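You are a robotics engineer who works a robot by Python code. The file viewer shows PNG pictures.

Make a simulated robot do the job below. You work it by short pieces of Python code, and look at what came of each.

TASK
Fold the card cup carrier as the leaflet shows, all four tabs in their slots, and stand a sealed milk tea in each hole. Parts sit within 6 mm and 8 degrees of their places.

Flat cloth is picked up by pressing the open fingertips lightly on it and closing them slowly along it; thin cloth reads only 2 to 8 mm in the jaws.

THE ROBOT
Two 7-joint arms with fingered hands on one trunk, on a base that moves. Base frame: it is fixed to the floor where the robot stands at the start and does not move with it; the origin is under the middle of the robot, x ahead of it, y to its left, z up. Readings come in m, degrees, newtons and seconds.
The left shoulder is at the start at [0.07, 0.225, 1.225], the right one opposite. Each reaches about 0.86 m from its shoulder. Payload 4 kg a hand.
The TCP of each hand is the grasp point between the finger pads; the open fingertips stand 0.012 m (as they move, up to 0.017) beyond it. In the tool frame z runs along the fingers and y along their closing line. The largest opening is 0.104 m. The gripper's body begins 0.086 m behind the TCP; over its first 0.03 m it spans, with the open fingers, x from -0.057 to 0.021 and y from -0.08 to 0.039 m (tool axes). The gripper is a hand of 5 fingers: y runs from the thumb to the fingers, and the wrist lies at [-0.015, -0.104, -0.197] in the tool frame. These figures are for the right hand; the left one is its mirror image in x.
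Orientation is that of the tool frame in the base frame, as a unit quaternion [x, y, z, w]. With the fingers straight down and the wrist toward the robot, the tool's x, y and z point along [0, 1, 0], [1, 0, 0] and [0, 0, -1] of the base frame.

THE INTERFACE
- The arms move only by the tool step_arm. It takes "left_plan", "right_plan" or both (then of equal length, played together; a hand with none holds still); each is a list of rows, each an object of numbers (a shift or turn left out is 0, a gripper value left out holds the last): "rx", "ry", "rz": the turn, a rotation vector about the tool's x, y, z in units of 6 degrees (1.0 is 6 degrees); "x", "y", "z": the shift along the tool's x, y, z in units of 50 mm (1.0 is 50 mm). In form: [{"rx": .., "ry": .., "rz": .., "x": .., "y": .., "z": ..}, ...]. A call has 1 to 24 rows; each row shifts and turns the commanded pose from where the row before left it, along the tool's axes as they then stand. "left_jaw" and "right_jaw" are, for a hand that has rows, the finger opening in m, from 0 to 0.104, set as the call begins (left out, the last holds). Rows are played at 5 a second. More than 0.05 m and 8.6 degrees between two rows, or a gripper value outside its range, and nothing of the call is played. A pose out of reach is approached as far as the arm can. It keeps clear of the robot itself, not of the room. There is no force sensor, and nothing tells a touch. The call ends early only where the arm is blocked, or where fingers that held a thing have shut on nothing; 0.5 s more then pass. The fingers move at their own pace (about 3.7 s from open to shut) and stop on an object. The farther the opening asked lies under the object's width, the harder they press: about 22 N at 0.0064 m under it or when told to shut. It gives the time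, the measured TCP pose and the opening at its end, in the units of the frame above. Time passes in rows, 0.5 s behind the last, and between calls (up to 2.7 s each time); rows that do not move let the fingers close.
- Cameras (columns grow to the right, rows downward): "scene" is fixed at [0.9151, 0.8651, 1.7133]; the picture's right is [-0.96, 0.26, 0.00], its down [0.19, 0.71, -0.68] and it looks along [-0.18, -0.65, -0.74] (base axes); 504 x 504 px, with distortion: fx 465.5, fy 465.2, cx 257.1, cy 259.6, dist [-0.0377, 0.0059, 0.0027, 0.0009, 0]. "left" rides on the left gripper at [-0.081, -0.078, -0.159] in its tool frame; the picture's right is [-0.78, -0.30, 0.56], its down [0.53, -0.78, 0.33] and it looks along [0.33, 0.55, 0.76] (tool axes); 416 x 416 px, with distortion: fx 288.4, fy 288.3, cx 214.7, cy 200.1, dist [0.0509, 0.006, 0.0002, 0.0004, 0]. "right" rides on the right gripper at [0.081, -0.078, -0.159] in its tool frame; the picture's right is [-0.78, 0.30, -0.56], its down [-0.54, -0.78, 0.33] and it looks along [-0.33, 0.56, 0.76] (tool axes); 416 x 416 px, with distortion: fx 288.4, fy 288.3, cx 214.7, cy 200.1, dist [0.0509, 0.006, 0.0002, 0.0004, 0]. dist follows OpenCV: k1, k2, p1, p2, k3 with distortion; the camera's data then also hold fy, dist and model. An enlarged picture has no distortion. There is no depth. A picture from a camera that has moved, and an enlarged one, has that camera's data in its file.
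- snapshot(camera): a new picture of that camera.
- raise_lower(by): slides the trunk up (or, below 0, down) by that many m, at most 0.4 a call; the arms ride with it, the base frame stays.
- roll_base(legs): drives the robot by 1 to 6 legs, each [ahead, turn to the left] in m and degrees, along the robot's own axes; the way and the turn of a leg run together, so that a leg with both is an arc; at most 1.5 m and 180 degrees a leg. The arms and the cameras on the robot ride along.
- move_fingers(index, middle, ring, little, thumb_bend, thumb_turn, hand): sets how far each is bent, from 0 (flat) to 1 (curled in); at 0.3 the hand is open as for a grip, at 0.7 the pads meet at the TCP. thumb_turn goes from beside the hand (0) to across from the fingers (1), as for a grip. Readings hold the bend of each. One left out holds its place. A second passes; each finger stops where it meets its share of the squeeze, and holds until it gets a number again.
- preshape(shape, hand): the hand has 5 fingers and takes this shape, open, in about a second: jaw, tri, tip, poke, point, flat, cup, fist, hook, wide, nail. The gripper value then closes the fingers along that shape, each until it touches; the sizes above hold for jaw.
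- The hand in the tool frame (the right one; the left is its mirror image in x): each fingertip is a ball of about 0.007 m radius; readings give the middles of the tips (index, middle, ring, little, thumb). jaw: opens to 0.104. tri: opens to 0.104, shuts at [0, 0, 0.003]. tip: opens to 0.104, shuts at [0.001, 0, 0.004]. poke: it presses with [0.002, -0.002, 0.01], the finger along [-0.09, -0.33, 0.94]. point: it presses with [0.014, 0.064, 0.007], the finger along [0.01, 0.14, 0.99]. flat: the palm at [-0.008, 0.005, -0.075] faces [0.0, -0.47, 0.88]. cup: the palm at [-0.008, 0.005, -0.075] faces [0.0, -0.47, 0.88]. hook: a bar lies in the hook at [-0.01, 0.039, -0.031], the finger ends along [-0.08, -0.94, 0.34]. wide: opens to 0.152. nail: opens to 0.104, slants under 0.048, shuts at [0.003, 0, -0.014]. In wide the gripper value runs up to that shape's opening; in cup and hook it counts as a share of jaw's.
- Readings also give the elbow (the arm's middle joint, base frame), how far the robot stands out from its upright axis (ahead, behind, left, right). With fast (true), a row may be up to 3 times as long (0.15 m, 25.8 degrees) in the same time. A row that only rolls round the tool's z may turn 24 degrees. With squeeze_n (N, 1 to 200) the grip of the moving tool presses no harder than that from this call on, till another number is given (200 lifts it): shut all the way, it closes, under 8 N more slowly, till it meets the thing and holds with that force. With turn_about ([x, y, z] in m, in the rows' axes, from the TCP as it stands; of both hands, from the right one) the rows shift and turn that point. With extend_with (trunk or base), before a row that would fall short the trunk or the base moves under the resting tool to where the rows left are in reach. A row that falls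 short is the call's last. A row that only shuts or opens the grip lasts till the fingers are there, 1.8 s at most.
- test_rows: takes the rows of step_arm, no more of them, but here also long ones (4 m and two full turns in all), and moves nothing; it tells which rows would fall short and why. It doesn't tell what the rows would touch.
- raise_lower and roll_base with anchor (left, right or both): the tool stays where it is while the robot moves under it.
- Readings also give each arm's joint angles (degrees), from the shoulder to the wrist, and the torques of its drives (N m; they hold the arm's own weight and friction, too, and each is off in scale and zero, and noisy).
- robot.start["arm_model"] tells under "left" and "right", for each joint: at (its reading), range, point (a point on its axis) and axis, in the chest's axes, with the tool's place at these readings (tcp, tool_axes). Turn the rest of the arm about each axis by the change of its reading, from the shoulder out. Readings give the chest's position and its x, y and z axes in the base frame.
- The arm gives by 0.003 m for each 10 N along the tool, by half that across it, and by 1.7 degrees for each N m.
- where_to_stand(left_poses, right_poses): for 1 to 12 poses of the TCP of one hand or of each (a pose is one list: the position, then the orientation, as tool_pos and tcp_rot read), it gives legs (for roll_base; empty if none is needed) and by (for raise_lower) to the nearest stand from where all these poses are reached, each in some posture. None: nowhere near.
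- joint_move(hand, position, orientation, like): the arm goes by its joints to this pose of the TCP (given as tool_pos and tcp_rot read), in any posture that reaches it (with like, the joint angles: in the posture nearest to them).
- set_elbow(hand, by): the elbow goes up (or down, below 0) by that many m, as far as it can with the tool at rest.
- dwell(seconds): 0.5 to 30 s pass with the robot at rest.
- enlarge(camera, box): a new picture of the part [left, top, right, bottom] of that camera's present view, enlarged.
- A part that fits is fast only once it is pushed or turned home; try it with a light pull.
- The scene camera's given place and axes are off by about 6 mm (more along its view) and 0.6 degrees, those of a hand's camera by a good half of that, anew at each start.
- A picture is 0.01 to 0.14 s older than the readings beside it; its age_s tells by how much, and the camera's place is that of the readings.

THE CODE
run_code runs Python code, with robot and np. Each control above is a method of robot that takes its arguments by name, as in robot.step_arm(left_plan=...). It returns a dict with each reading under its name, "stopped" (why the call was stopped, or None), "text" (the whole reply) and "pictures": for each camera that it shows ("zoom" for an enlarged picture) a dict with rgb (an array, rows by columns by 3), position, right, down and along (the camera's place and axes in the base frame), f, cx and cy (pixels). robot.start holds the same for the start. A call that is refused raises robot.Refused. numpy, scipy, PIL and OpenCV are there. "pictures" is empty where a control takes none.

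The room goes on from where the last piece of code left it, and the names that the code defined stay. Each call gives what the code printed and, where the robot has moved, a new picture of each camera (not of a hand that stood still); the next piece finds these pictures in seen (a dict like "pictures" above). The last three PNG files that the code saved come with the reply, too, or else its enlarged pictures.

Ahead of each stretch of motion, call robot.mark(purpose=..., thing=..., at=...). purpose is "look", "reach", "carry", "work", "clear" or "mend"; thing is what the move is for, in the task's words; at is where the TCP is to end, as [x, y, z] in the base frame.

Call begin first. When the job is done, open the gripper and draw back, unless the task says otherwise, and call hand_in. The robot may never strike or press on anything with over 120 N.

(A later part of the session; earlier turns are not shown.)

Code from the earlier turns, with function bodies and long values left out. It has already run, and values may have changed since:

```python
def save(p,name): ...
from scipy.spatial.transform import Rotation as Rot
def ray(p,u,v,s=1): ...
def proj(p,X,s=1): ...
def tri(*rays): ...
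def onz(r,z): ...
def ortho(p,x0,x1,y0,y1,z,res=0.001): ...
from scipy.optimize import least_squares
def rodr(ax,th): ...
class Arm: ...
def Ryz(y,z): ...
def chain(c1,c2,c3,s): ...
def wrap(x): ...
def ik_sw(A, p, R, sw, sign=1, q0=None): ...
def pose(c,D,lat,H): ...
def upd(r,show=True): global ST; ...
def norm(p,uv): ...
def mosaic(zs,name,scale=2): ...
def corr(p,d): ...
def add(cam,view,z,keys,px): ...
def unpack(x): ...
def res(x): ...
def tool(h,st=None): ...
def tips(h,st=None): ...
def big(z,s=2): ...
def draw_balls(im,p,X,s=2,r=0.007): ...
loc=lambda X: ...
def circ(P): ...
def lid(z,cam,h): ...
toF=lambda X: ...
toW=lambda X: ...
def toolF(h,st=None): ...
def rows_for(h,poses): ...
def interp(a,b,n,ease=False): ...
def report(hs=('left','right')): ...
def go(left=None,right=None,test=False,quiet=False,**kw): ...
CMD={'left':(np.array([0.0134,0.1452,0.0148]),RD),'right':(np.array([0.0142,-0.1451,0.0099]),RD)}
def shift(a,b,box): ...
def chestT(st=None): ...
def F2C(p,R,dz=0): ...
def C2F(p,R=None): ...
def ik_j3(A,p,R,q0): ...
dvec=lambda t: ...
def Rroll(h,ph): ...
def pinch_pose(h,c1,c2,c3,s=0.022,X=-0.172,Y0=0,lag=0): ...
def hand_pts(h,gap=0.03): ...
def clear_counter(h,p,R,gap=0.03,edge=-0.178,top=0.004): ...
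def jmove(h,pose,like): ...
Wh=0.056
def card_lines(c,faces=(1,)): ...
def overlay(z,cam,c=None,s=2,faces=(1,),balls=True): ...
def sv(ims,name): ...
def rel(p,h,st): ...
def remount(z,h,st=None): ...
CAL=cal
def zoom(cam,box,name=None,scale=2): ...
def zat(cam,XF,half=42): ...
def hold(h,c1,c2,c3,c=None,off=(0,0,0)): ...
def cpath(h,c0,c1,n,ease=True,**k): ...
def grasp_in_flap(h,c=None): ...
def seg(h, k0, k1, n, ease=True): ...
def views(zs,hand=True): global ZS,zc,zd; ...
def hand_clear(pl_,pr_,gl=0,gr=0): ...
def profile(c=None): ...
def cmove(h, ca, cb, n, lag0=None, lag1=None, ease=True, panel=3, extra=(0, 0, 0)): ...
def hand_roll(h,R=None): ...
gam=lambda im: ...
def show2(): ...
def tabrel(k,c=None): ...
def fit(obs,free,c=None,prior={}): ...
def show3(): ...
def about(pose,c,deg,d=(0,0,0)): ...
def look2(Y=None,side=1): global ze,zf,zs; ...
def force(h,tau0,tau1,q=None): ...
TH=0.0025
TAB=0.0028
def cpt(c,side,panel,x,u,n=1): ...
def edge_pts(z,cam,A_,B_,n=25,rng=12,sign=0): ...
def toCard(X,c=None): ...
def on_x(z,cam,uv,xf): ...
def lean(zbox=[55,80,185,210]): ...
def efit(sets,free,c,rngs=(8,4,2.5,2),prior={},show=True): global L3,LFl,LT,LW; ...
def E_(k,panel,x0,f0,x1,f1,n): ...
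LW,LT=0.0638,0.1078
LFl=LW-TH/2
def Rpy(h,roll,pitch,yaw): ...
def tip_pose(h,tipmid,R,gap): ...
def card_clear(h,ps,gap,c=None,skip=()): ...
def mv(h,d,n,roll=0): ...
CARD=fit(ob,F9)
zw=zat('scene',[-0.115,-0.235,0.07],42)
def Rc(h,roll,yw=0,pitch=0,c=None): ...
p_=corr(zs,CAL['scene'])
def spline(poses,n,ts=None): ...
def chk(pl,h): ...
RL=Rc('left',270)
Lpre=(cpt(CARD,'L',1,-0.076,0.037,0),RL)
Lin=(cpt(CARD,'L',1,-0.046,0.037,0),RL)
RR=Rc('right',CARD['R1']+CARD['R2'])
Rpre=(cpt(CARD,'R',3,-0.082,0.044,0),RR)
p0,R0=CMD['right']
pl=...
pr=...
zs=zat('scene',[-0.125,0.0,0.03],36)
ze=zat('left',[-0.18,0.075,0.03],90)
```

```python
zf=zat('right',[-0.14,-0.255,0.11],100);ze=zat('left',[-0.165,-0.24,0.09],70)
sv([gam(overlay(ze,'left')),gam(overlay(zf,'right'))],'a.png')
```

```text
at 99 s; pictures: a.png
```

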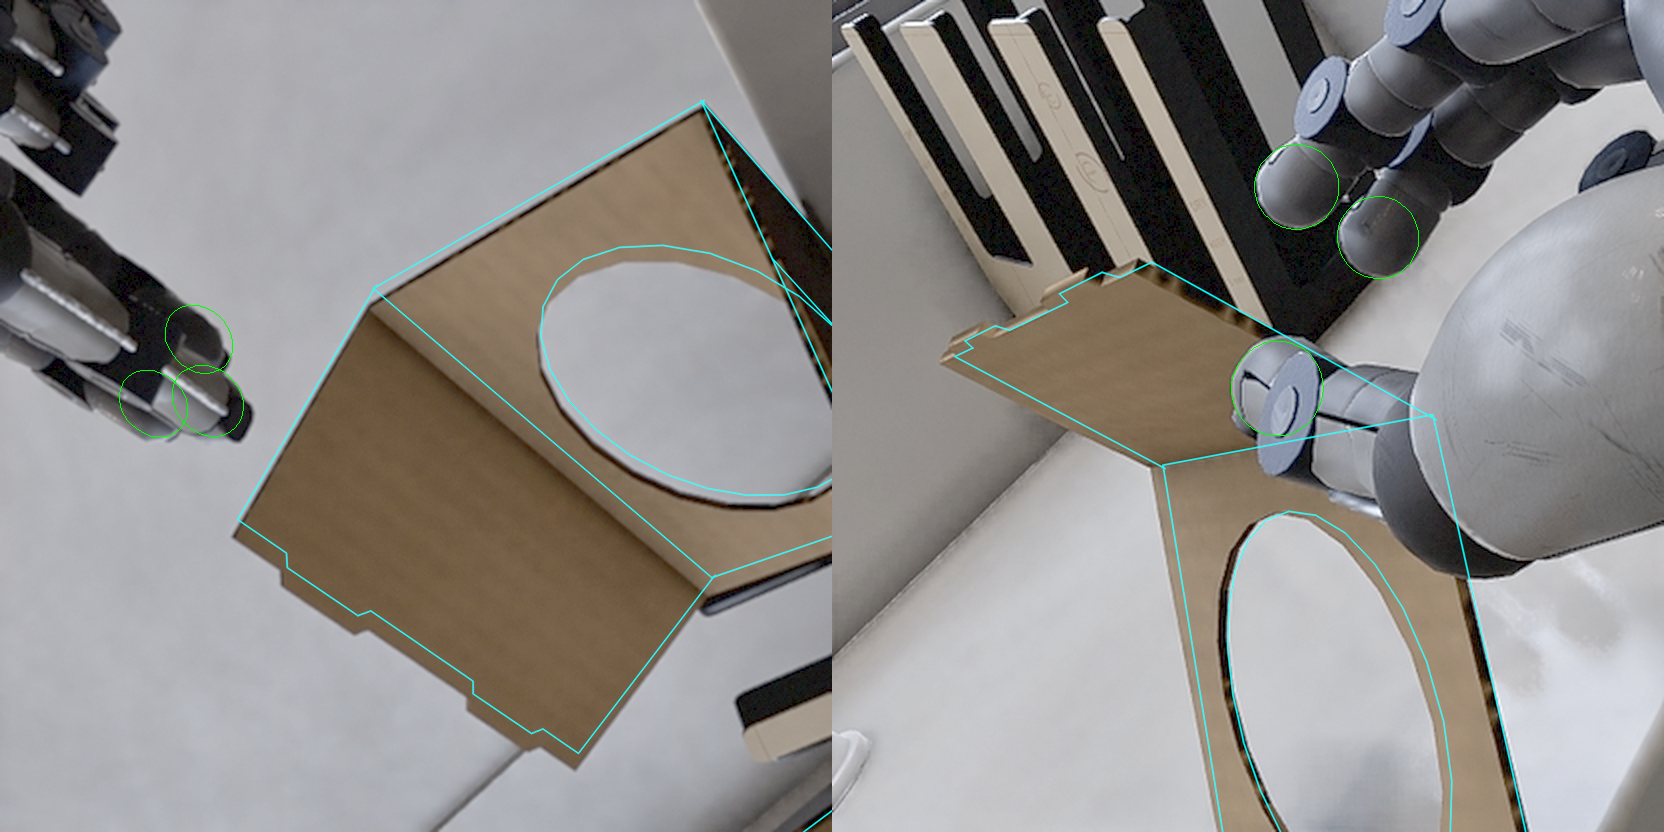

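```python
CARD['R2']=58.7
Rin=(cpt(CARD,'R',3,-0.0475,0.045,0),RR)
robot.mark(purpose='reach',thing='right end flap of the card cup carrier',at=toW(Rin[0]).tolist())
go(left=[CMD['left']]*4,right=interp(CMD['right'],Rin,4,True),left_jaw=0.0,squeeze_n=22,quiet=True)
go(right=[CMD['right']],right_jaw=0.0,squeeze_n=22)
grasp_in_flap('right')
zf=zat('right',[-0.14,-0.255,0.11],100);ze=zat('left',[-0.165,-0.14,0.05],110);zs=zat('scene',[-0.125,-0.11,0.05],62)
sv([gam(overlay(ze,'left')),gam(overlay(zf,'right'))],'a.png');sv([overlay(zs,'scene')],'b.png')
```

```text
left pos [-177.6   77.3   38.1] err [-1.1  2.1 -0.8] rot err [ 0.1 -0.1  0. ] gap 0.0 bend [0.7, 0.7, 1.0, 1.0, 0.71, 1.0]
   q [28.7, 38.5, -83.1, 95.4, 93.2, 39.9, -139.5] tau [9.21, 1.97, 5.36, 6.87, -0.4, 1.06, 0.12]
   tips [[-174.1, 72.2, 29.8], [-173.3, 71.3, 45.4], [-243.6, 79.9, 63.1], [-248.3, 79.6, 75.3], [-175.0, 83.9, 38.1]]
right pos [-160.  -252.1  134.2] err [ 0.5  1.8 -1.1] rot err [ 0.1 -0.1 -0. ] gap 0.0 bend [0.7, 0.71, 0.96, 0.97, 0.69, 1.0]
   q [16.1, 36.5, -60.5, 98.5, 108.3, 88.7, -3.8] tau [10.25, 3.75, 6.14, 2.99, -1.06, 0.33, -0.13]
   tips [[-155.6, -252.1, 143.6], [-156.7, -259.9, 127.9], [-215.4, -258.4, 108.4], [-222.5, -261.5, 96.8], [-157.1, -244.4, 131.0]]
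chest z 1.2923 clock 101.0
right tips in flap (x,u,n) [[-42.5, 53.3, -1.9], [-44.0, 35.8, -2.7], [-43.6, 44.9, 10.3]] tcp [-46.9  44.8   2.1]
at 101 s; pictures: scene, right, left, a.png, b.png
```

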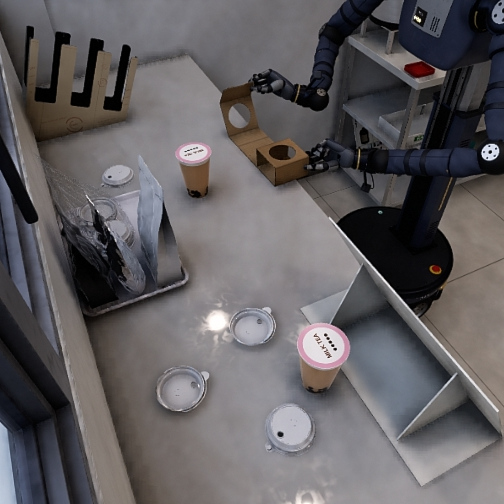

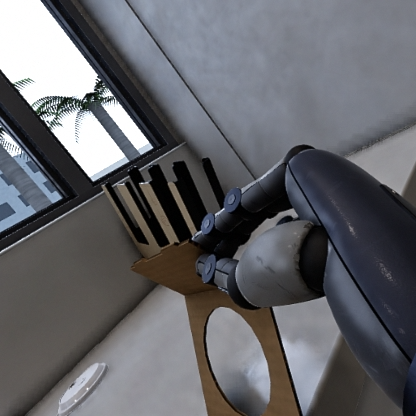

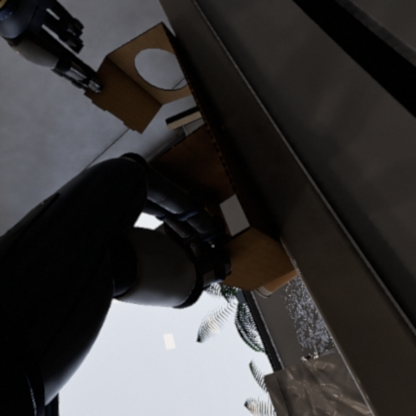

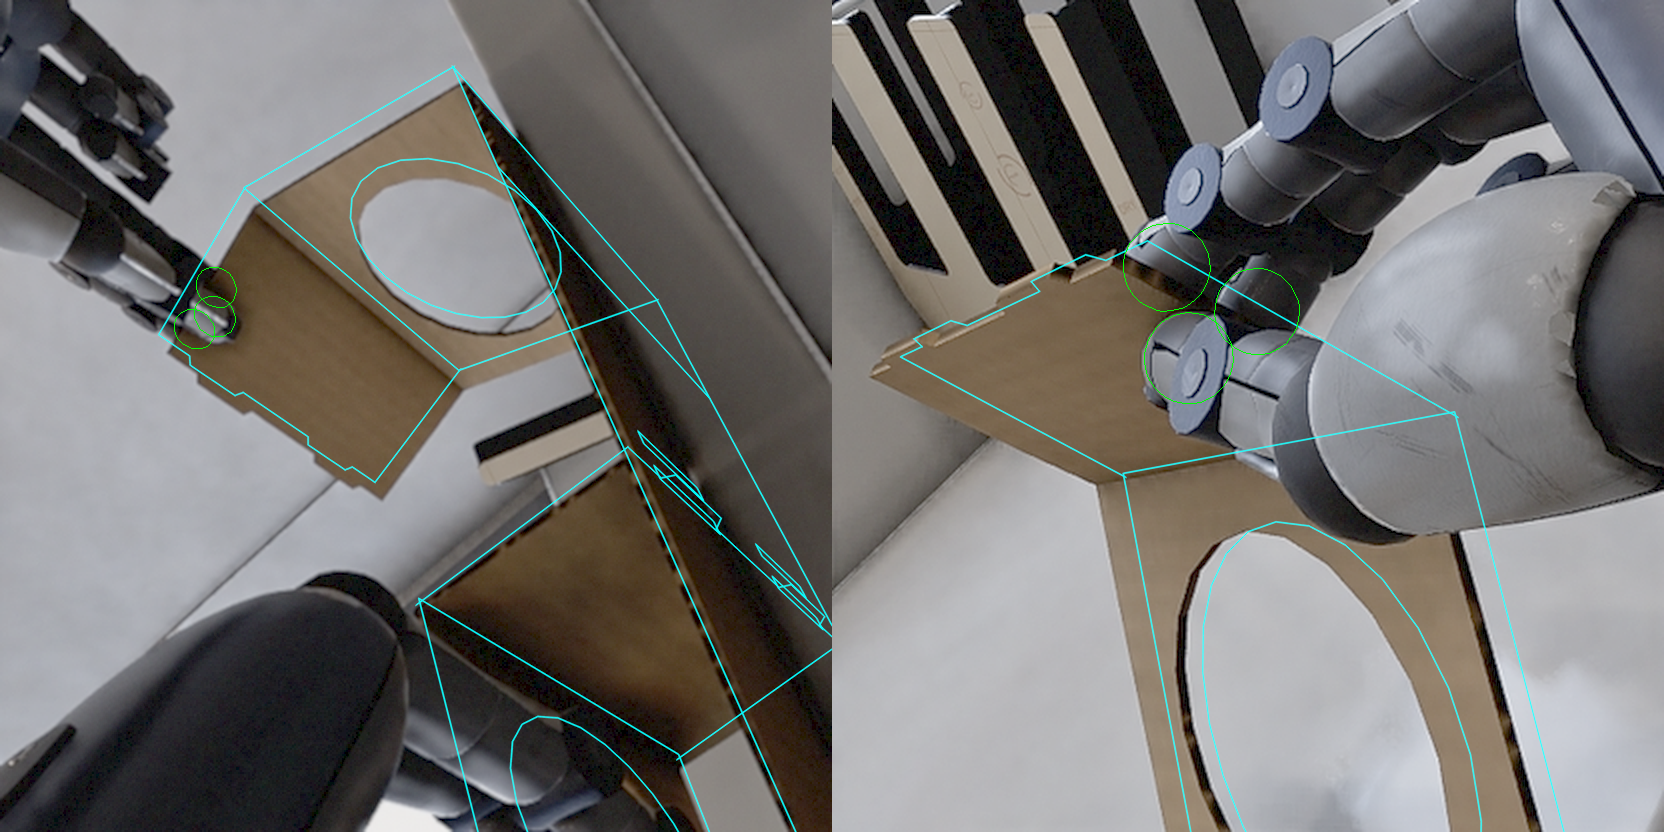

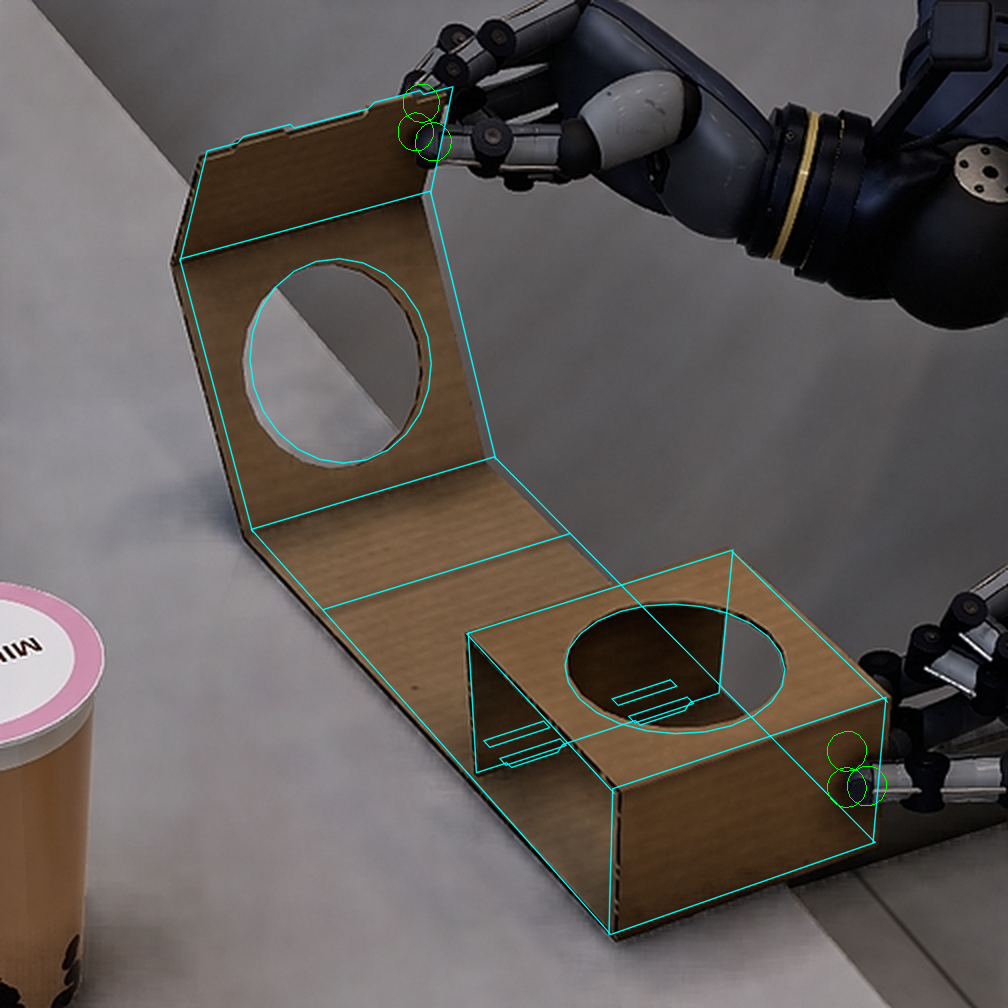

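```python
obs=[('scene',zs,('R',3,Wh,LFl),(200,157)),('scene',zs,('R',3,-Wh,LFl),(446,94)),('scene',zs,('R',3,Wh,0),(174,264)),('scene',zs,('R',3,-Wh,0),(423,196)),('scene',zs,('R',2,Wh,0),(245,535)),('scene',zs,('R',2,-Wh,0),(487,460)),
('scene',zs,('L',1,Wh,0,-1),(617,938)),('scene',zs,('L',1,-Wh,0,-1),(878,843)),('scene',zs,('L',1,-Wh,LW,-1),(890,699)),('scene',zs,('L',1,Wh,LW,-1),(621,790)),('scene',zs,('L',2,Wh,LT,-1),(470,632)),('scene',zs,('L',2,-Wh,LT,-1),(733,548)),
('right',zf,('R',3,Wh,LFl),(869-832,376)),('right',zf,('R',3,Wh,0),(1097-832,484)),('right',zf,('R',3,-Wh,LFl),(1122-832,266)),
('left',ze,('R',2,-Wh,0),(461,86)),('left',ze,('R',3,-Wh,0),(253,209)),('left',ze,('R',3,-Wh,LFl),(166,351)),('left',ze,('R',3,Wh,LFl),(381,499))]
cn=fit(obs,['X','Y','yaw','gL','R1','R2','R3','Z'],prior={'R3':(0,1),'Z':(0.0006,0.0005)})
CARD.update(cn);grasp_in_flap('right')
ca=dict(CARD)
cb={**ca,'X':-0.092,'yaw':0.8,'R1':143,'R2':ca['R2']-2}
pr=cmove('right',ca,cb,14,0,4);pl=cmove('left',ca,cb,14,panel=1)
chk(pr,'right');chk(pl,'left');print(card_clear('right',pr[-1],0,cb,skip=(0,1,2)),card_clear('left',pl[-1],0,cb,skip=(0,1,2)));profile(cb)
go(left=pl,right=pr,test=True)
```

```text
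{'X': -123.3, 'Y': -34.5, 'Z': 1.4, 'yaw': 4.0, 'rx': 0, 'ry': 0, 'L1': 91.6, 'L2': 88.7, 'L3': 90.1, 'R1': 56.4, 'R2': 59.5, 'R3': 0.2, 'gL': -0.0} res px [-5.  3.  8. -4. -2.  0. -2. -2.  0. -0. -0. -0. -1.  2. -0.  2.  3.  1.  1.  5. -3. -1. -3. -3. -3.  4.  4.  2. -0. -6. -0. -2.  1. -4. -5. -2.  7.
  4.  0.  3. -2. -0.  2. -2. -1. -4.] cam [-0.5651 -0.1334  0.6608 -0.6892 -0.4137 -1.1898]
right tips in flap (x,u,n) [[-47.3, 50.6, -5.2], [-48.9, 33.0, -5.2], [-48.2, 42.6, 7.3]] tcp [-51.7  42.2  -0.8]
right max step mm 0.006 deg 7.9
left max step mm 0.0033 deg 0.3
((0.0041, 'R2', 10), (0.0523, 10)) ((0.0069, 'L2', 7), (0.018, 3))
L [[-28.6, 2.7], [79.2, 2.7], [79.2, 66.5], [-28.6, 66.5], [-28.6, 1.1]]
R [[-41.3, 2.7], [-149.1, 2.7], [-212.8, 2.9], [-270.5, 94.0], [-209.3, 70.9]]
every row is in reach
left fingertips at the last pose, as now bent (base frame): [[0.53, -0.159, 0.89], [0.53, -0.159, 0.906], [0.46, -0.159, 0.923], [0.455, -0.16, 0.935], [0.527, -0.147, 0.898]]
right fingertips at the last pose, as now bent (base frame): [[0.581, -0.446, 0.942], [0.583, -0.462, 0.949], [0.529, -0.492, 0.943], [0.524, -0.505, 0.946], [0.582, -0.459, 0.934]]
at 101 s; pictures: scene
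```

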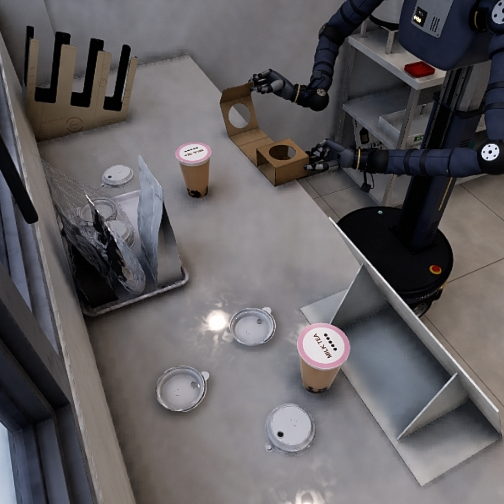

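```python
cb={**ca,'X':-0.092,'yaw':0.8,'R1':141,'R2':53,'R3':7}
pr=cmove('right',ca,cb,14,0,4);pl=cmove('left',ca,cb,14,panel=1)
robot.mark(purpose='work',thing='right end flap of the card cup carrier (crease past square)',at=toW(pr[-1][0]).tolist())
go(left=pl,right=pr)
CARD.update(cb);grasp_in_flap('right')
def look3():
    global zs,ze,zf
    m=cpt(CARD,'R',2,-0.04,LT*0.7,0)
    zf=zat('right',m,130);ze=zat('left',(m+cpt(CARD,'R',0,-0.056,0.03,0))/2,110);zs=zat('scene',[CARD['X'],-0.09,0.04],56)
    sv([gam(overlay(ze,'left',balls=False)),gam(overlay(zf,'right'))],'a.png');sv([overlay(zs,'scene',balls=False)],'b.png')
look3()
```

```text
left pos [-141.1   78.3   38.6] err [-2.   0.3 -0.3] rot err [ 0.2 -0.1  0. ] gap 0.0 bend [0.7, 0.7, 1.0, 1.0, 0.71, 1.0]
   q [33.7, 37.5, -83.9, 89.3, 87.3, 35.4, -128.8] tau [10.9, 2.94, 5.46, 4.95, -0.23, 1.09, 0.16]
   tips [[-137.8, 71.6, 28.2], [-137.2, 72.1, 45.9], [-207.7, 82.3, 63.2], [-212.5, 83.7, 76.4], [-138.3, 84.4, 37.6]]
right pos [-141.1 -225.3   91.1] err [ 0.5  0.7 -0.2] rot err [0.2 0.  0.2] gap 0.0 bend [0.7, 0.71, 1.0, 1.0, 0.7, 1.0]
   q [26.7, 41.8, -77.3, 75.1, 69.9, 78.4, -47.7] tau [11.78, 5.13, 7.13, 1.63, -0.17, 1.03, -0.08]
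   tips [[-137.3, -213.9, 90.9], [-138.5, -230.1, 97.9], [-205.9, -251.5, 94.6], [-210.7, -262.9, 97.2], [-137.6, -228.3, 83.5]]
chest z 1.2931 clock 105.2
right tips in flap (x,u,n) [[-47.8, 53.7, -6.8], [-49.3, 36.2, -7.5], [-48.3, 43.0, 5.2]] tcp [-51.8  43.1  -2.9]
at 105 s; pictures: scene, right, left, a.png, b.png
```

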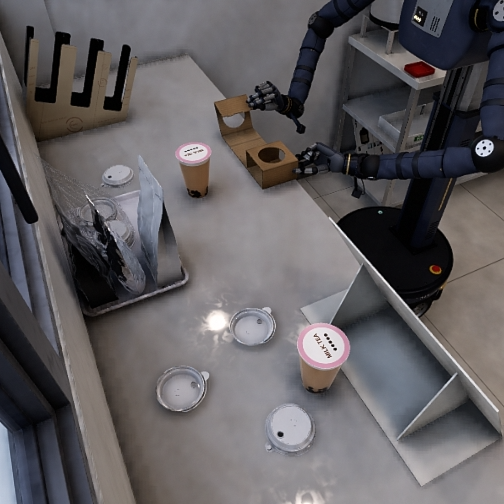

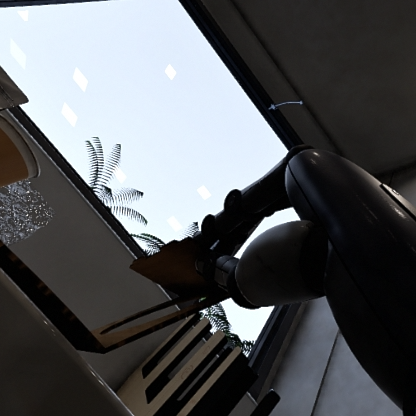

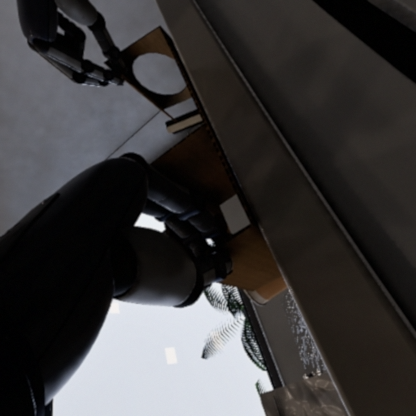

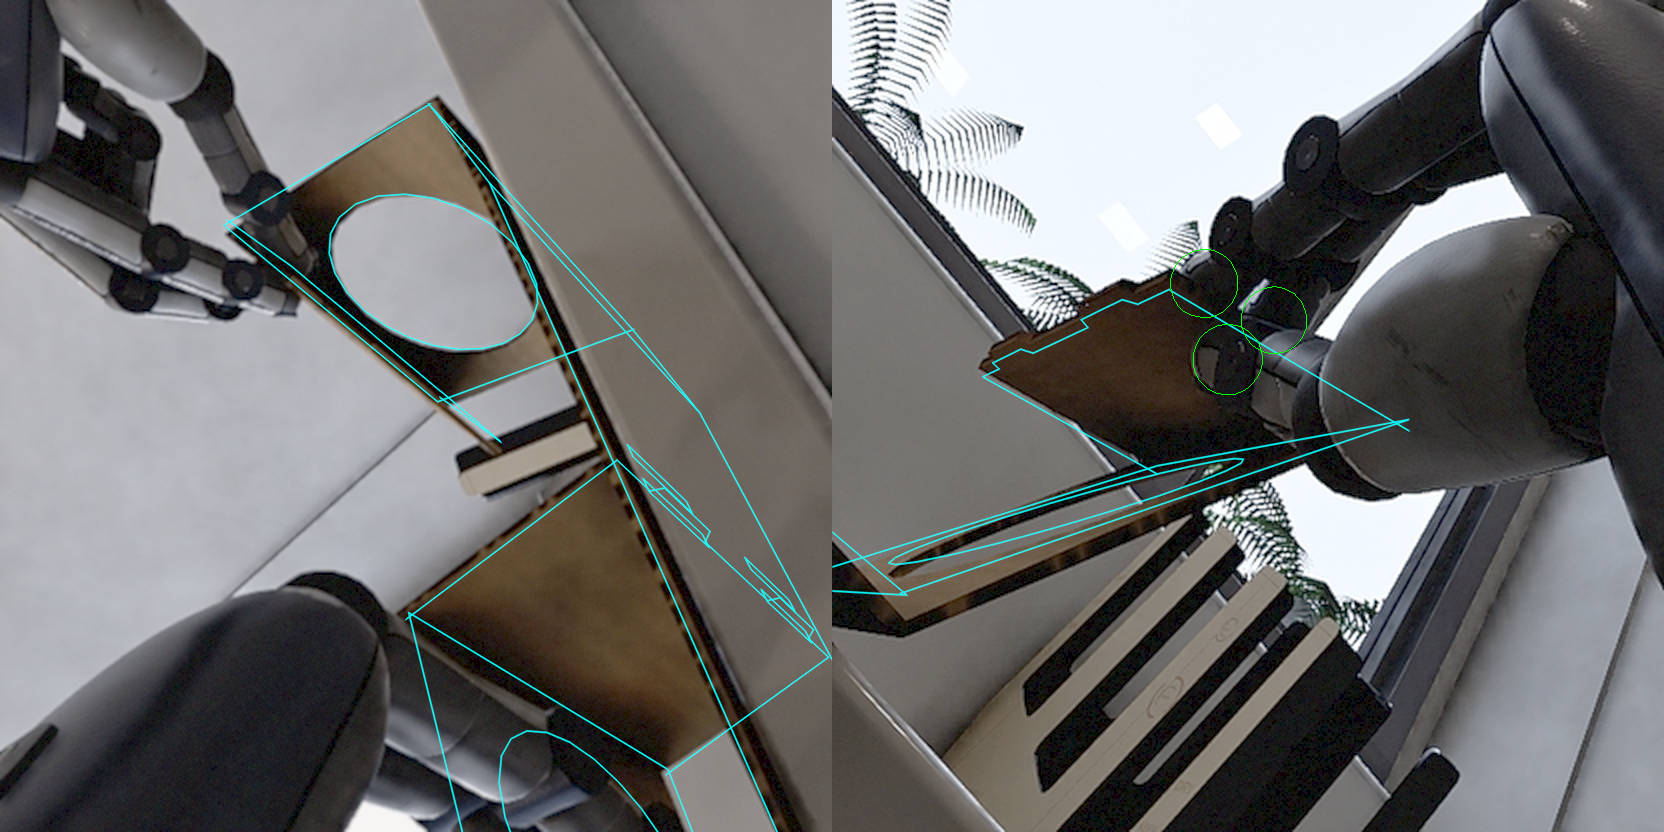

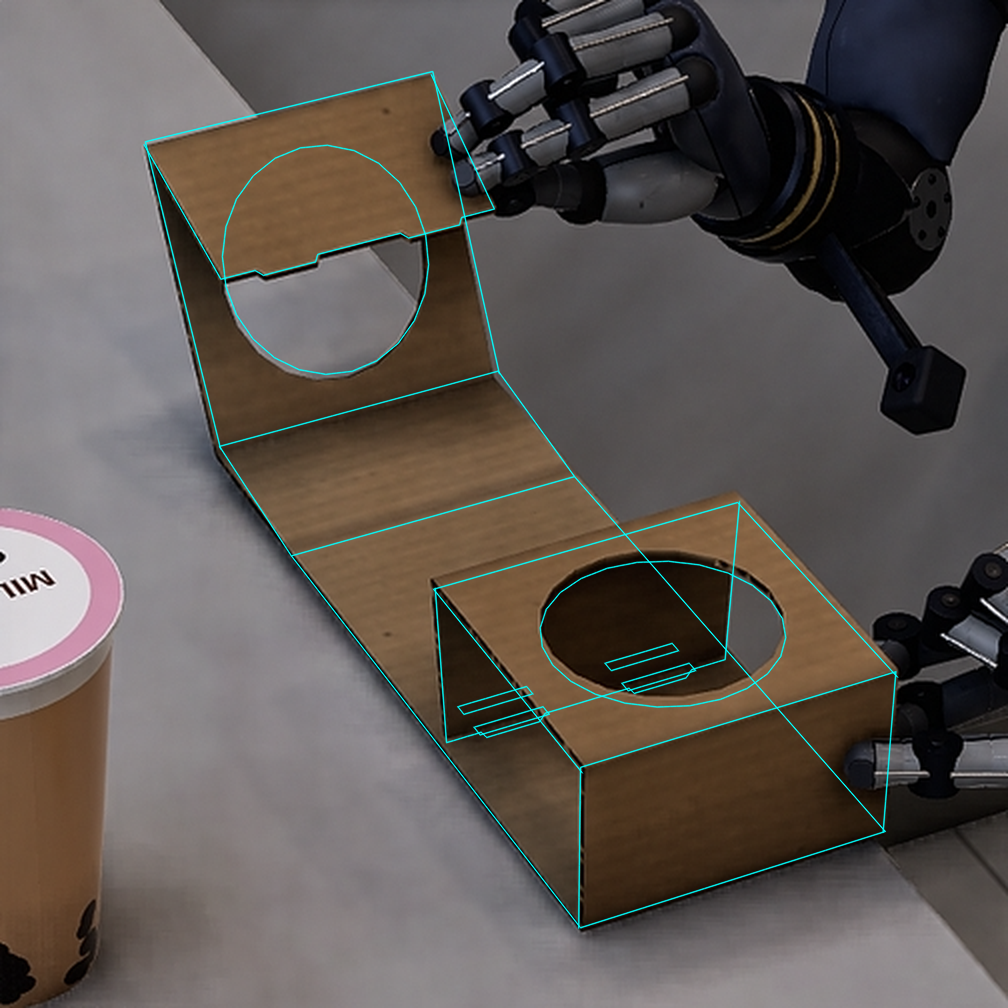

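```python
ca=dict(CARD);cb={**ca,'R1':86,'R2':57,'R3':2}
p1=cmove('right',ca,cb,8,0,-4,ease=False)
Tpre=(cpt(cb,'R',2,-0.080,LT-0.021,0),Rc('right',60))
def roll_of(R): 
    y=R[:,1];return np.degrees(np.arctan2(-y[1],-y[2]))%360
a=p1[-1];ra=roll_of(a[1])
p2=spline([a,(a[0]+np.array([-0.026,0,0]),Rc('right',ra-18)),(Tpre[0]+np.array([-0.002,0.003,0.005]),Rc('right',70)),Tpre],12,[0,2.6,10,12])
pr=p1+p2;chk(pr,'right')
for b in p2: print((b[0]*1000).round(),round(roll_of(b[1])),card_clear('right',b,0.018,{**cb,'R1':80}))
r=go(right=pr,test=True)
if 'every row is in reach' in r['text']:
    robot.mark(purpose='reach',thing='right hole panel of the card cup carrier',at=toW(Tpre[0]).tolist())
    go(right=pr,right_jaw=0.018)
    CARD.update({**cb,'R1':75});look3()
```

```text
right max step mm 0.0131 deg 7.9
[-155. -236.  124.] 135 ((0.0065, 'R3', 1), (0.0945, 10))
[-165. -236.  124.] 128 ((0.0118, 'R3', 1), (0.0996, 10))
[-168. -236.  124.] 121 ((0.0133, 'R3', 1), (0.1008, 8))
[-169. -237.  121.] 114 ((0.0128, 'R3', 1), (0.095, 8))
[-169. -239.  116.] 106 ((0.0124, 'R3', 1), (0.0877, 8))
[-170. -243.  109.] 98 ((0.0128, 'R3', 1), (0.08, 8))
[-170. -246.  102.] 90 ((0.0134, 'R2', 1), (0.0729, 8))
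[-171. -250.   95.] 83 ((0.0137, 'R3', 0), (0.0671, 8))
[-171. -253.   89.] 76 ((0.0141, 'R2', 0), (0.0628, 8))
[-171. -255.   84.] 70 ((0.0156, 'R2', 0), (0.0598, 7))
[-170. -257.   81.] 65 ((0.0167, 'R2', 0), (0.0568, 7))
[-169. -258.   79.] 60 ((0.0174, 'R2', 0), (0.054, 7))
every row is in reach
right fingertips at the last pose, as now bent (base frame): [[0.563, -0.497, 0.946], [0.56, -0.488, 0.931], [0.49, -0.485, 0.92], [0.484, -0.479, 0.91], [0.559, -0.482, 0.943]]
left pos [-140.4   78.1   38.4] err [-1.3  0.2 -0.5] rot err [ 0.2 -0.1 -0.1] gap 0.0 bend [0.7, 0.7, 1.0, 1.0, 0.71, 1.0]
   q [33.8, 37.6, -83.8, 89.5, 87.5, 35.3, -129.0] tau [10.06, 2.16, 5.28, 5.73, -0.27, 1.12, 0.1]
   tips [[-136.9, 72.3, 27.0], [-137.2, 71.7, 45.4], [-206.9, 82.3, 63.0], [-211.7, 83.6, 76.2], [-137.5, 84.2, 37.4]]
right pos [-168.5 -256.7   78.5] err [ 0.4  1.6 -0.8] rot err [ 0.3 -0.2  0.1] gap 0.0179 bend [0.63, 0.63, 0.95, 0.96, 0.63, 1.0]
   q [7.6, 31.7, -46.5, 106.0, 134.5, 79.4, 24.4] tau [8.44, 3.63, 5.69, 4.22, -0.98, 0.01, -0.16]
   tips [[-163.6, -275.1, 77.4], [-164.5, -265.6, 62.6], [-224.9, -239.4, 60.0], [-231.0, -231.8, 50.0], [-166.2, -242.8, 86.9]]
chest z 1.2922 clock 109.8
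at 110 s; pictures: scene, right, a.png, b.png
```

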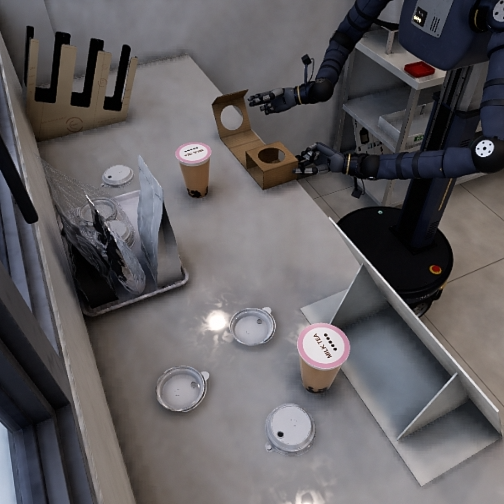

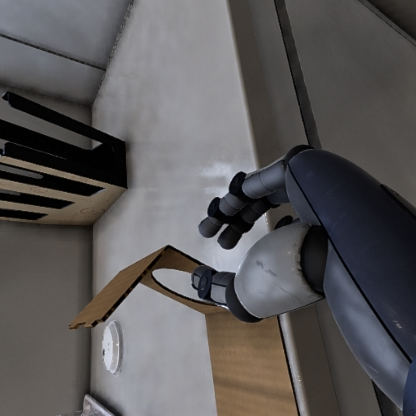

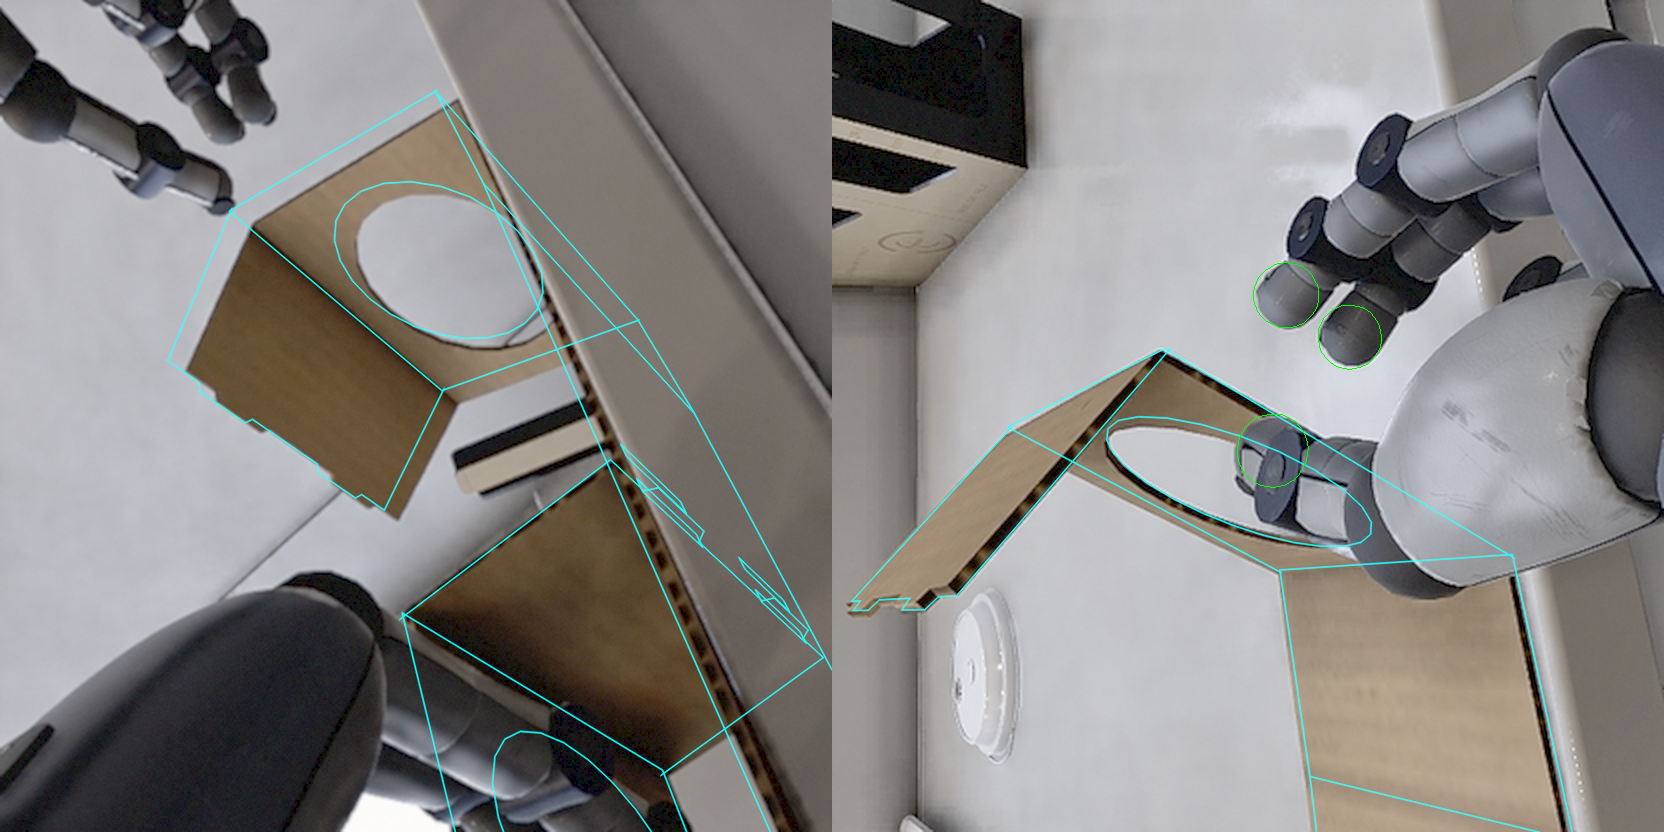

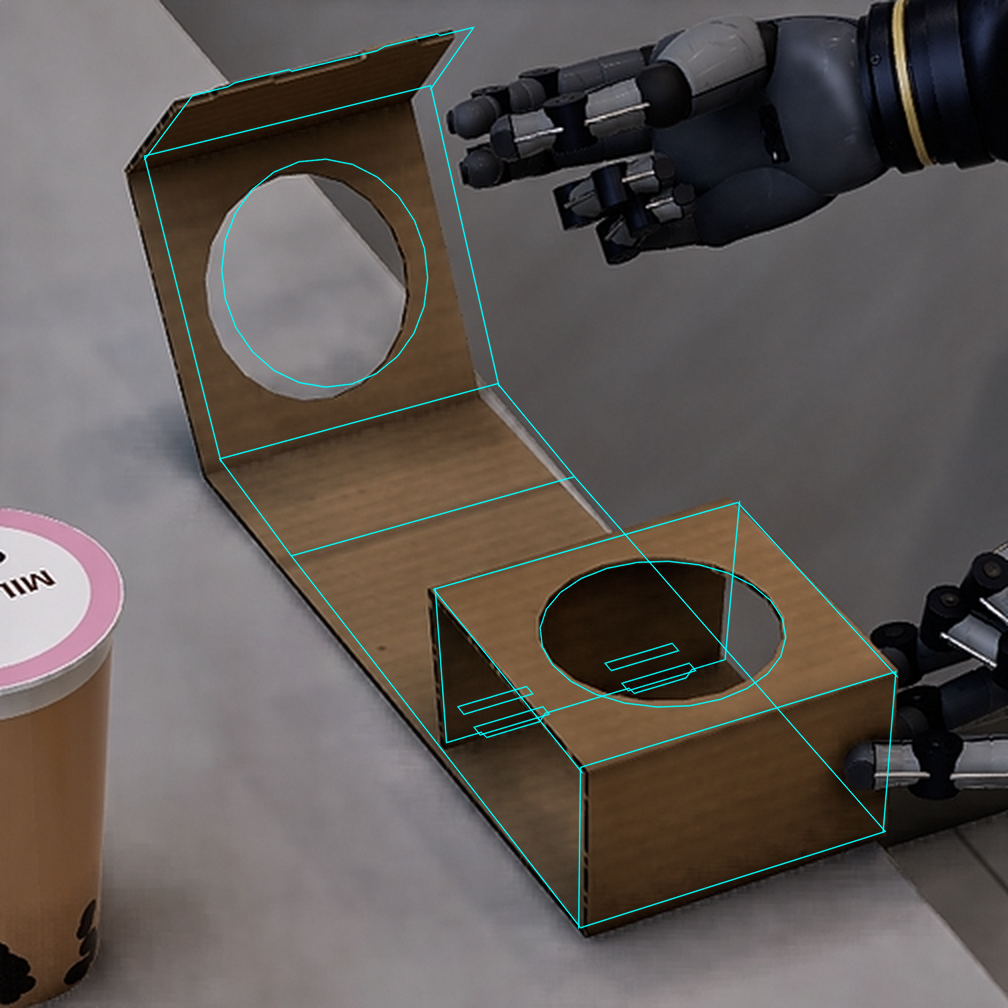

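```python
obs=[('scene',zs,('R',3,Wh,LFl),(175,105)),('scene',zs,('R',3,-Wh,LFl),(457,36)),('scene',zs,('R',3,Wh,0),(128,173)),('scene',zs,('R',3,-Wh,0),(411,99)),('scene',zs,('R',2,Wh,0),(204,472)),('scene',zs,('R',2,-Wh,0),(479,391)),
('scene',zs,('L',1,Wh,0,-1),(586,934)),('scene',zs,('L',1,-Wh,0,-1),(886,833)),('scene',zs,('L',1,-Wh,LW,-1),(897,672)),('scene',zs,('L',1,Wh,LW,-1),(588,771)),('scene',zs,('L',2,Wh,LT,-1),(430,588)),('scene',zs,('L',2,-Wh,LT,-1),(732,500)),
('right',zf,('R',3,-Wh,0,0),(1162-832,353)),('right',zf,('R',3,Wh,0,-1),(1006-832,429)),('right',zf,('R',3,-Wh,LFl),(957-832,593)),('right',zf,('R',3,Wh,LFl,-1),(846-832,604)),('right',zf,('R',2,Wh,0),(1278-832,574)),
('left',ze,('R',2,-Wh,0),(458,104)),('left',ze,('R',3,-Wh,0),(253,227)),('left',ze,('R',3,-Wh,LFl),(187,370)),('left',ze,('R',3,Wh,LFl),(398,520)),('left',ze,('R',3,Wh,0),(456,403)),('left',ze,('L',3,-Wh,LFl),(616,466)),('left',ze,('L',3,-Wh,0),(412,617))]
cn=fit(obs,['X','Y','yaw','gL','R1','R2','R3','Z'],prior={'R3':(1,2),'Z':(0.0006,0.0004)})
CARD.update(cn)
sv([gam(overlay(ze,'left',balls=False)),gam(overlay(zf,'right'))],'a.png');sv([overlay(zs,'scene',balls=False)],'b.png')
```

```text
{'X': -89.7, 'Y': -34.0, 'Z': 0.8, 'yaw': 2.1, 'rx': 0, 'ry': 0, 'L1': 91.6, 'L2': 88.7, 'L3': 90.1, 'R1': 73.8, 'R2': 59.0, 'R3': 0.7, 'gL': -0.9} res px [-6.  2.  7. -4. -0. -2.  0. -2.  3.  1.  3.  3. -1.  3. -0.  3. -0.  2. -3.  3. -2. -1. -3. -4. -2. -2. -1.  3.  3. -0. -2. -1.  1.  2. -0.  1.  1.
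 -3. -6. -2.  7.  6.  5. -1. -3. -7. -2.  4. -0.  1.  0.  1.  2. -5. -3. -1.] cam [ 0.1076  0.2243  0.5008 -1.3523 -0.8172 -0.223 ]
at 110 s; pictures: a.png, b.png
```

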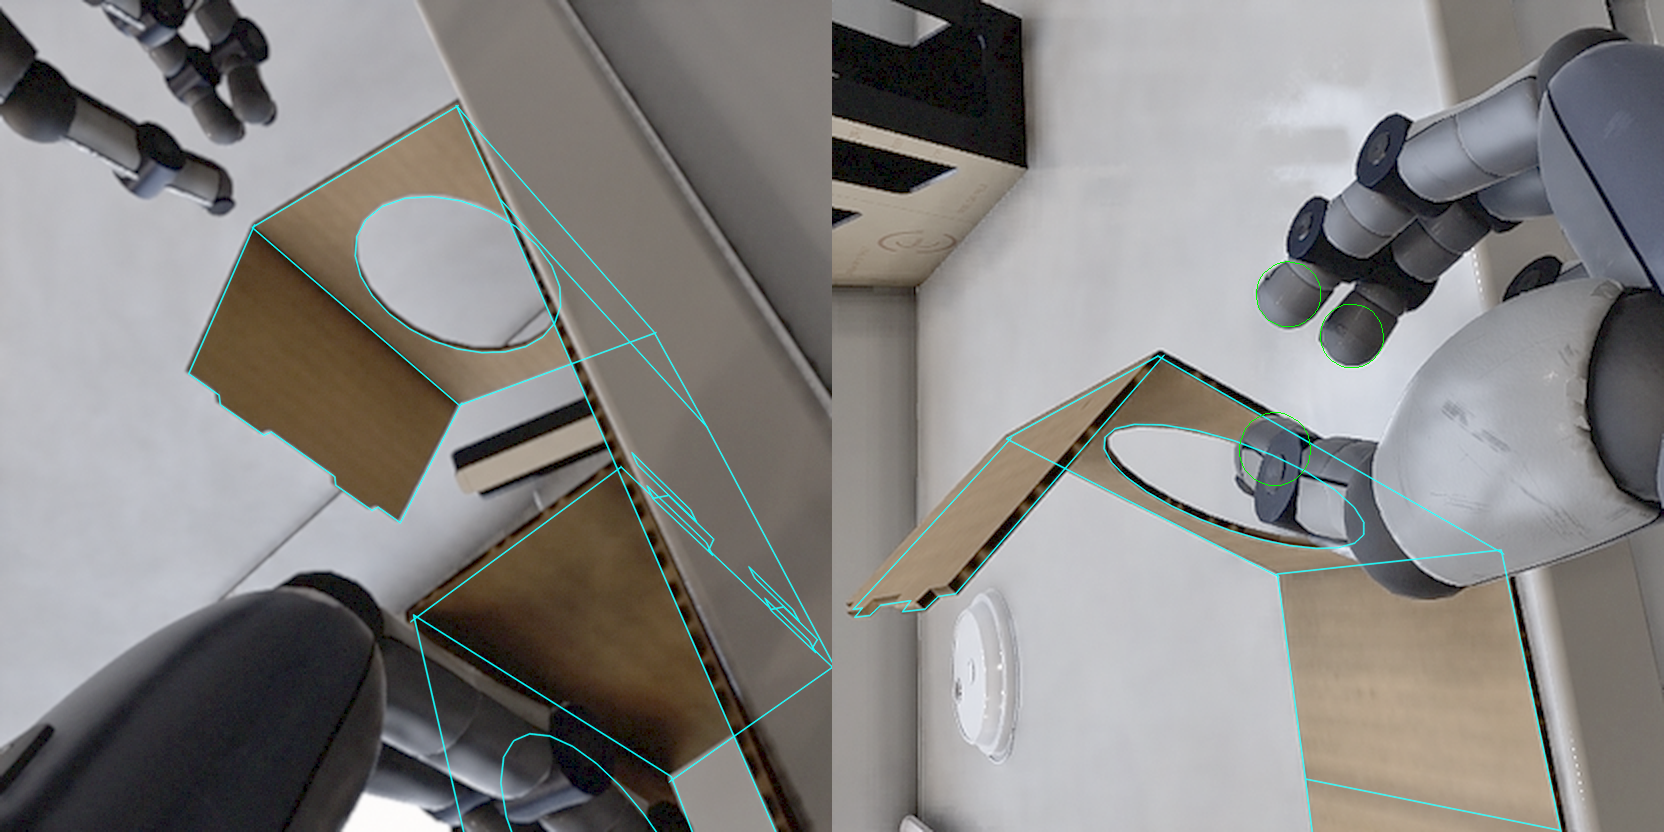

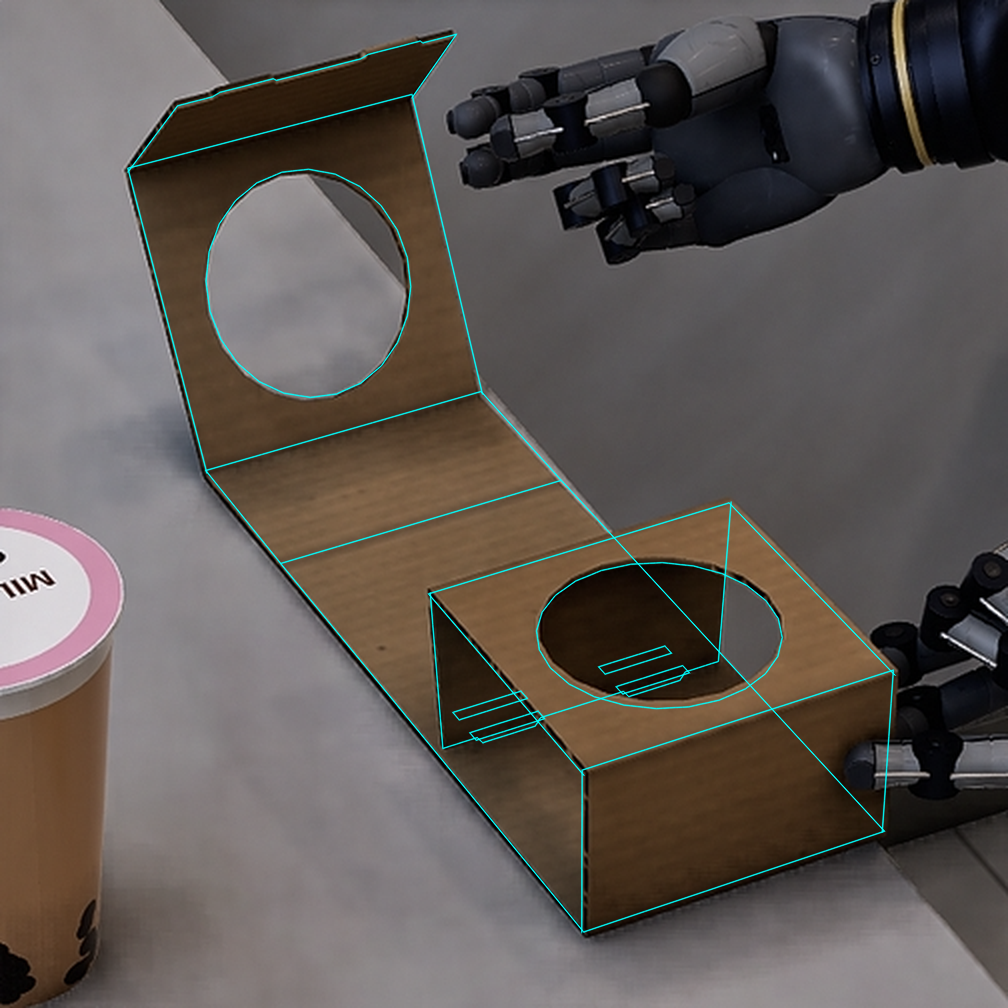

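```python
Tin=(cpt(CARD,'R',2,-0.0445,LT-0.020,0),Rc('right',59.7))
robot.mark(purpose='reach',thing='right hole panel of the card cup carrier',at=toW(Tin[0]).tolist())
go(right=interp(CMD['right'],(Tin[0]-np.array([0,0.001,-0.0005]),Tin[1]),4,True),quiet=True)
go(right=[CMD['right']],right_jaw=0.0,squeeze_n=22)
def in_panel(h,k,pn,c=None):
    c=c or CARD;o=cpt(c,k,pn,0,0,0);M=np.c_[cpt(c,k,pn,1,0,0)-o,cpt(c,k,pn,0,1,0)-o,(cpt(c,k,pn,0,0,1)-o)/(TH/2)]
    print(h,'tips in panel',((toF(tips(h))[[0,1,4]]-o)@M*1000).round(1).tolist(),'tcp',((toolF(h)[0]-o)@M*1000).round(1))
in_panel('right','R',2);in_panel('left','L',1)
def tiprel(c):
    p=cpt({**c,'X':0,'Y':0,'Z':0,'yaw':0,'rx':0,'ry':0},'R',3,0,LFl+TAB,0);return p[1:]*1000
def state_for(y,z,c=None):
    c=c or CARD;s=least_squares(lambda x:tiprel({**c,'R3':x[0],'R2':x[1]})-[y,z],[65,95]);return {**c,'R3':float(s.x[0]),'R2':float(s.x[1])}
for z in(100,80,60,40,20,10,3,0): s=state_for(-7,z);print(z,round(s['R3'],1),round(s['R2'],1))
look3()
```

```text
left pos [-140.4   78.1   38.1] err [-1.3  0.2 -0.8] rot err [ 0.2 -0.1 -0.1] gap 0.0 bend [0.7, 0.7, 1.0, 1.0, 0.71, 1.0]
   q [33.7, 37.5, -83.9, 89.2, 87.2, 35.5, -128.8] tau [10.47, 1.84, 5.73, 5.91, -0.32, 1.23, 0.11]
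   tips [[-135.9, 71.3, 29.2], [-136.7, 72.6, 49.4], [-206.9, 82.3, 62.7], [-211.7, 83.6, 75.9], [-138.9, 84.6, 38.4]]
right pos [-123.7 -256.4   80.1] err [2.2 2.3 0.9] rot err [ 0.2  0.1 -0.1] gap 0.0 bend [0.7, 0.7, 0.98, 0.99, 0.7, 1.0]
   q [13.2, 29.9, -45.9, 99.6, 138.0, 75.2, 23.0] tau [11.0, 2.88, 5.95, 3.89, -1.0, 0.03, -0.16]
   tips [[-119.1, -266.2, 87.0], [-120.9, -255.6, 66.6], [-184.2, -239.6, 61.9], [-191.2, -234.3, 52.7], [-120.5, -251.1, 83.3]]
chest z 1.2945 clock 112.6
right tips in panel [[-37.9, 99.4, -3.3], [-39.3, 76.4, -4.4], [-38.8, 88.5, 7.9]] tcp [-42.2  88.4   1.8]
left tips in panel [[-42.3, 27.2, 6.8], [-43.1, 47.4, 5.1], [-44.9, 36.2, -6.8]] tcp [-46.5  36.   -0.4]
100 64.5 72.0
80 60.3 83.7
60 58.3 93.4
40 59.2 100.9
20 63.7 105.7
10 67.6 106.9
3 70.9 107.2
0 72.5 107.2
at 113 s; pictures: scene, right, a.png, b.png
```

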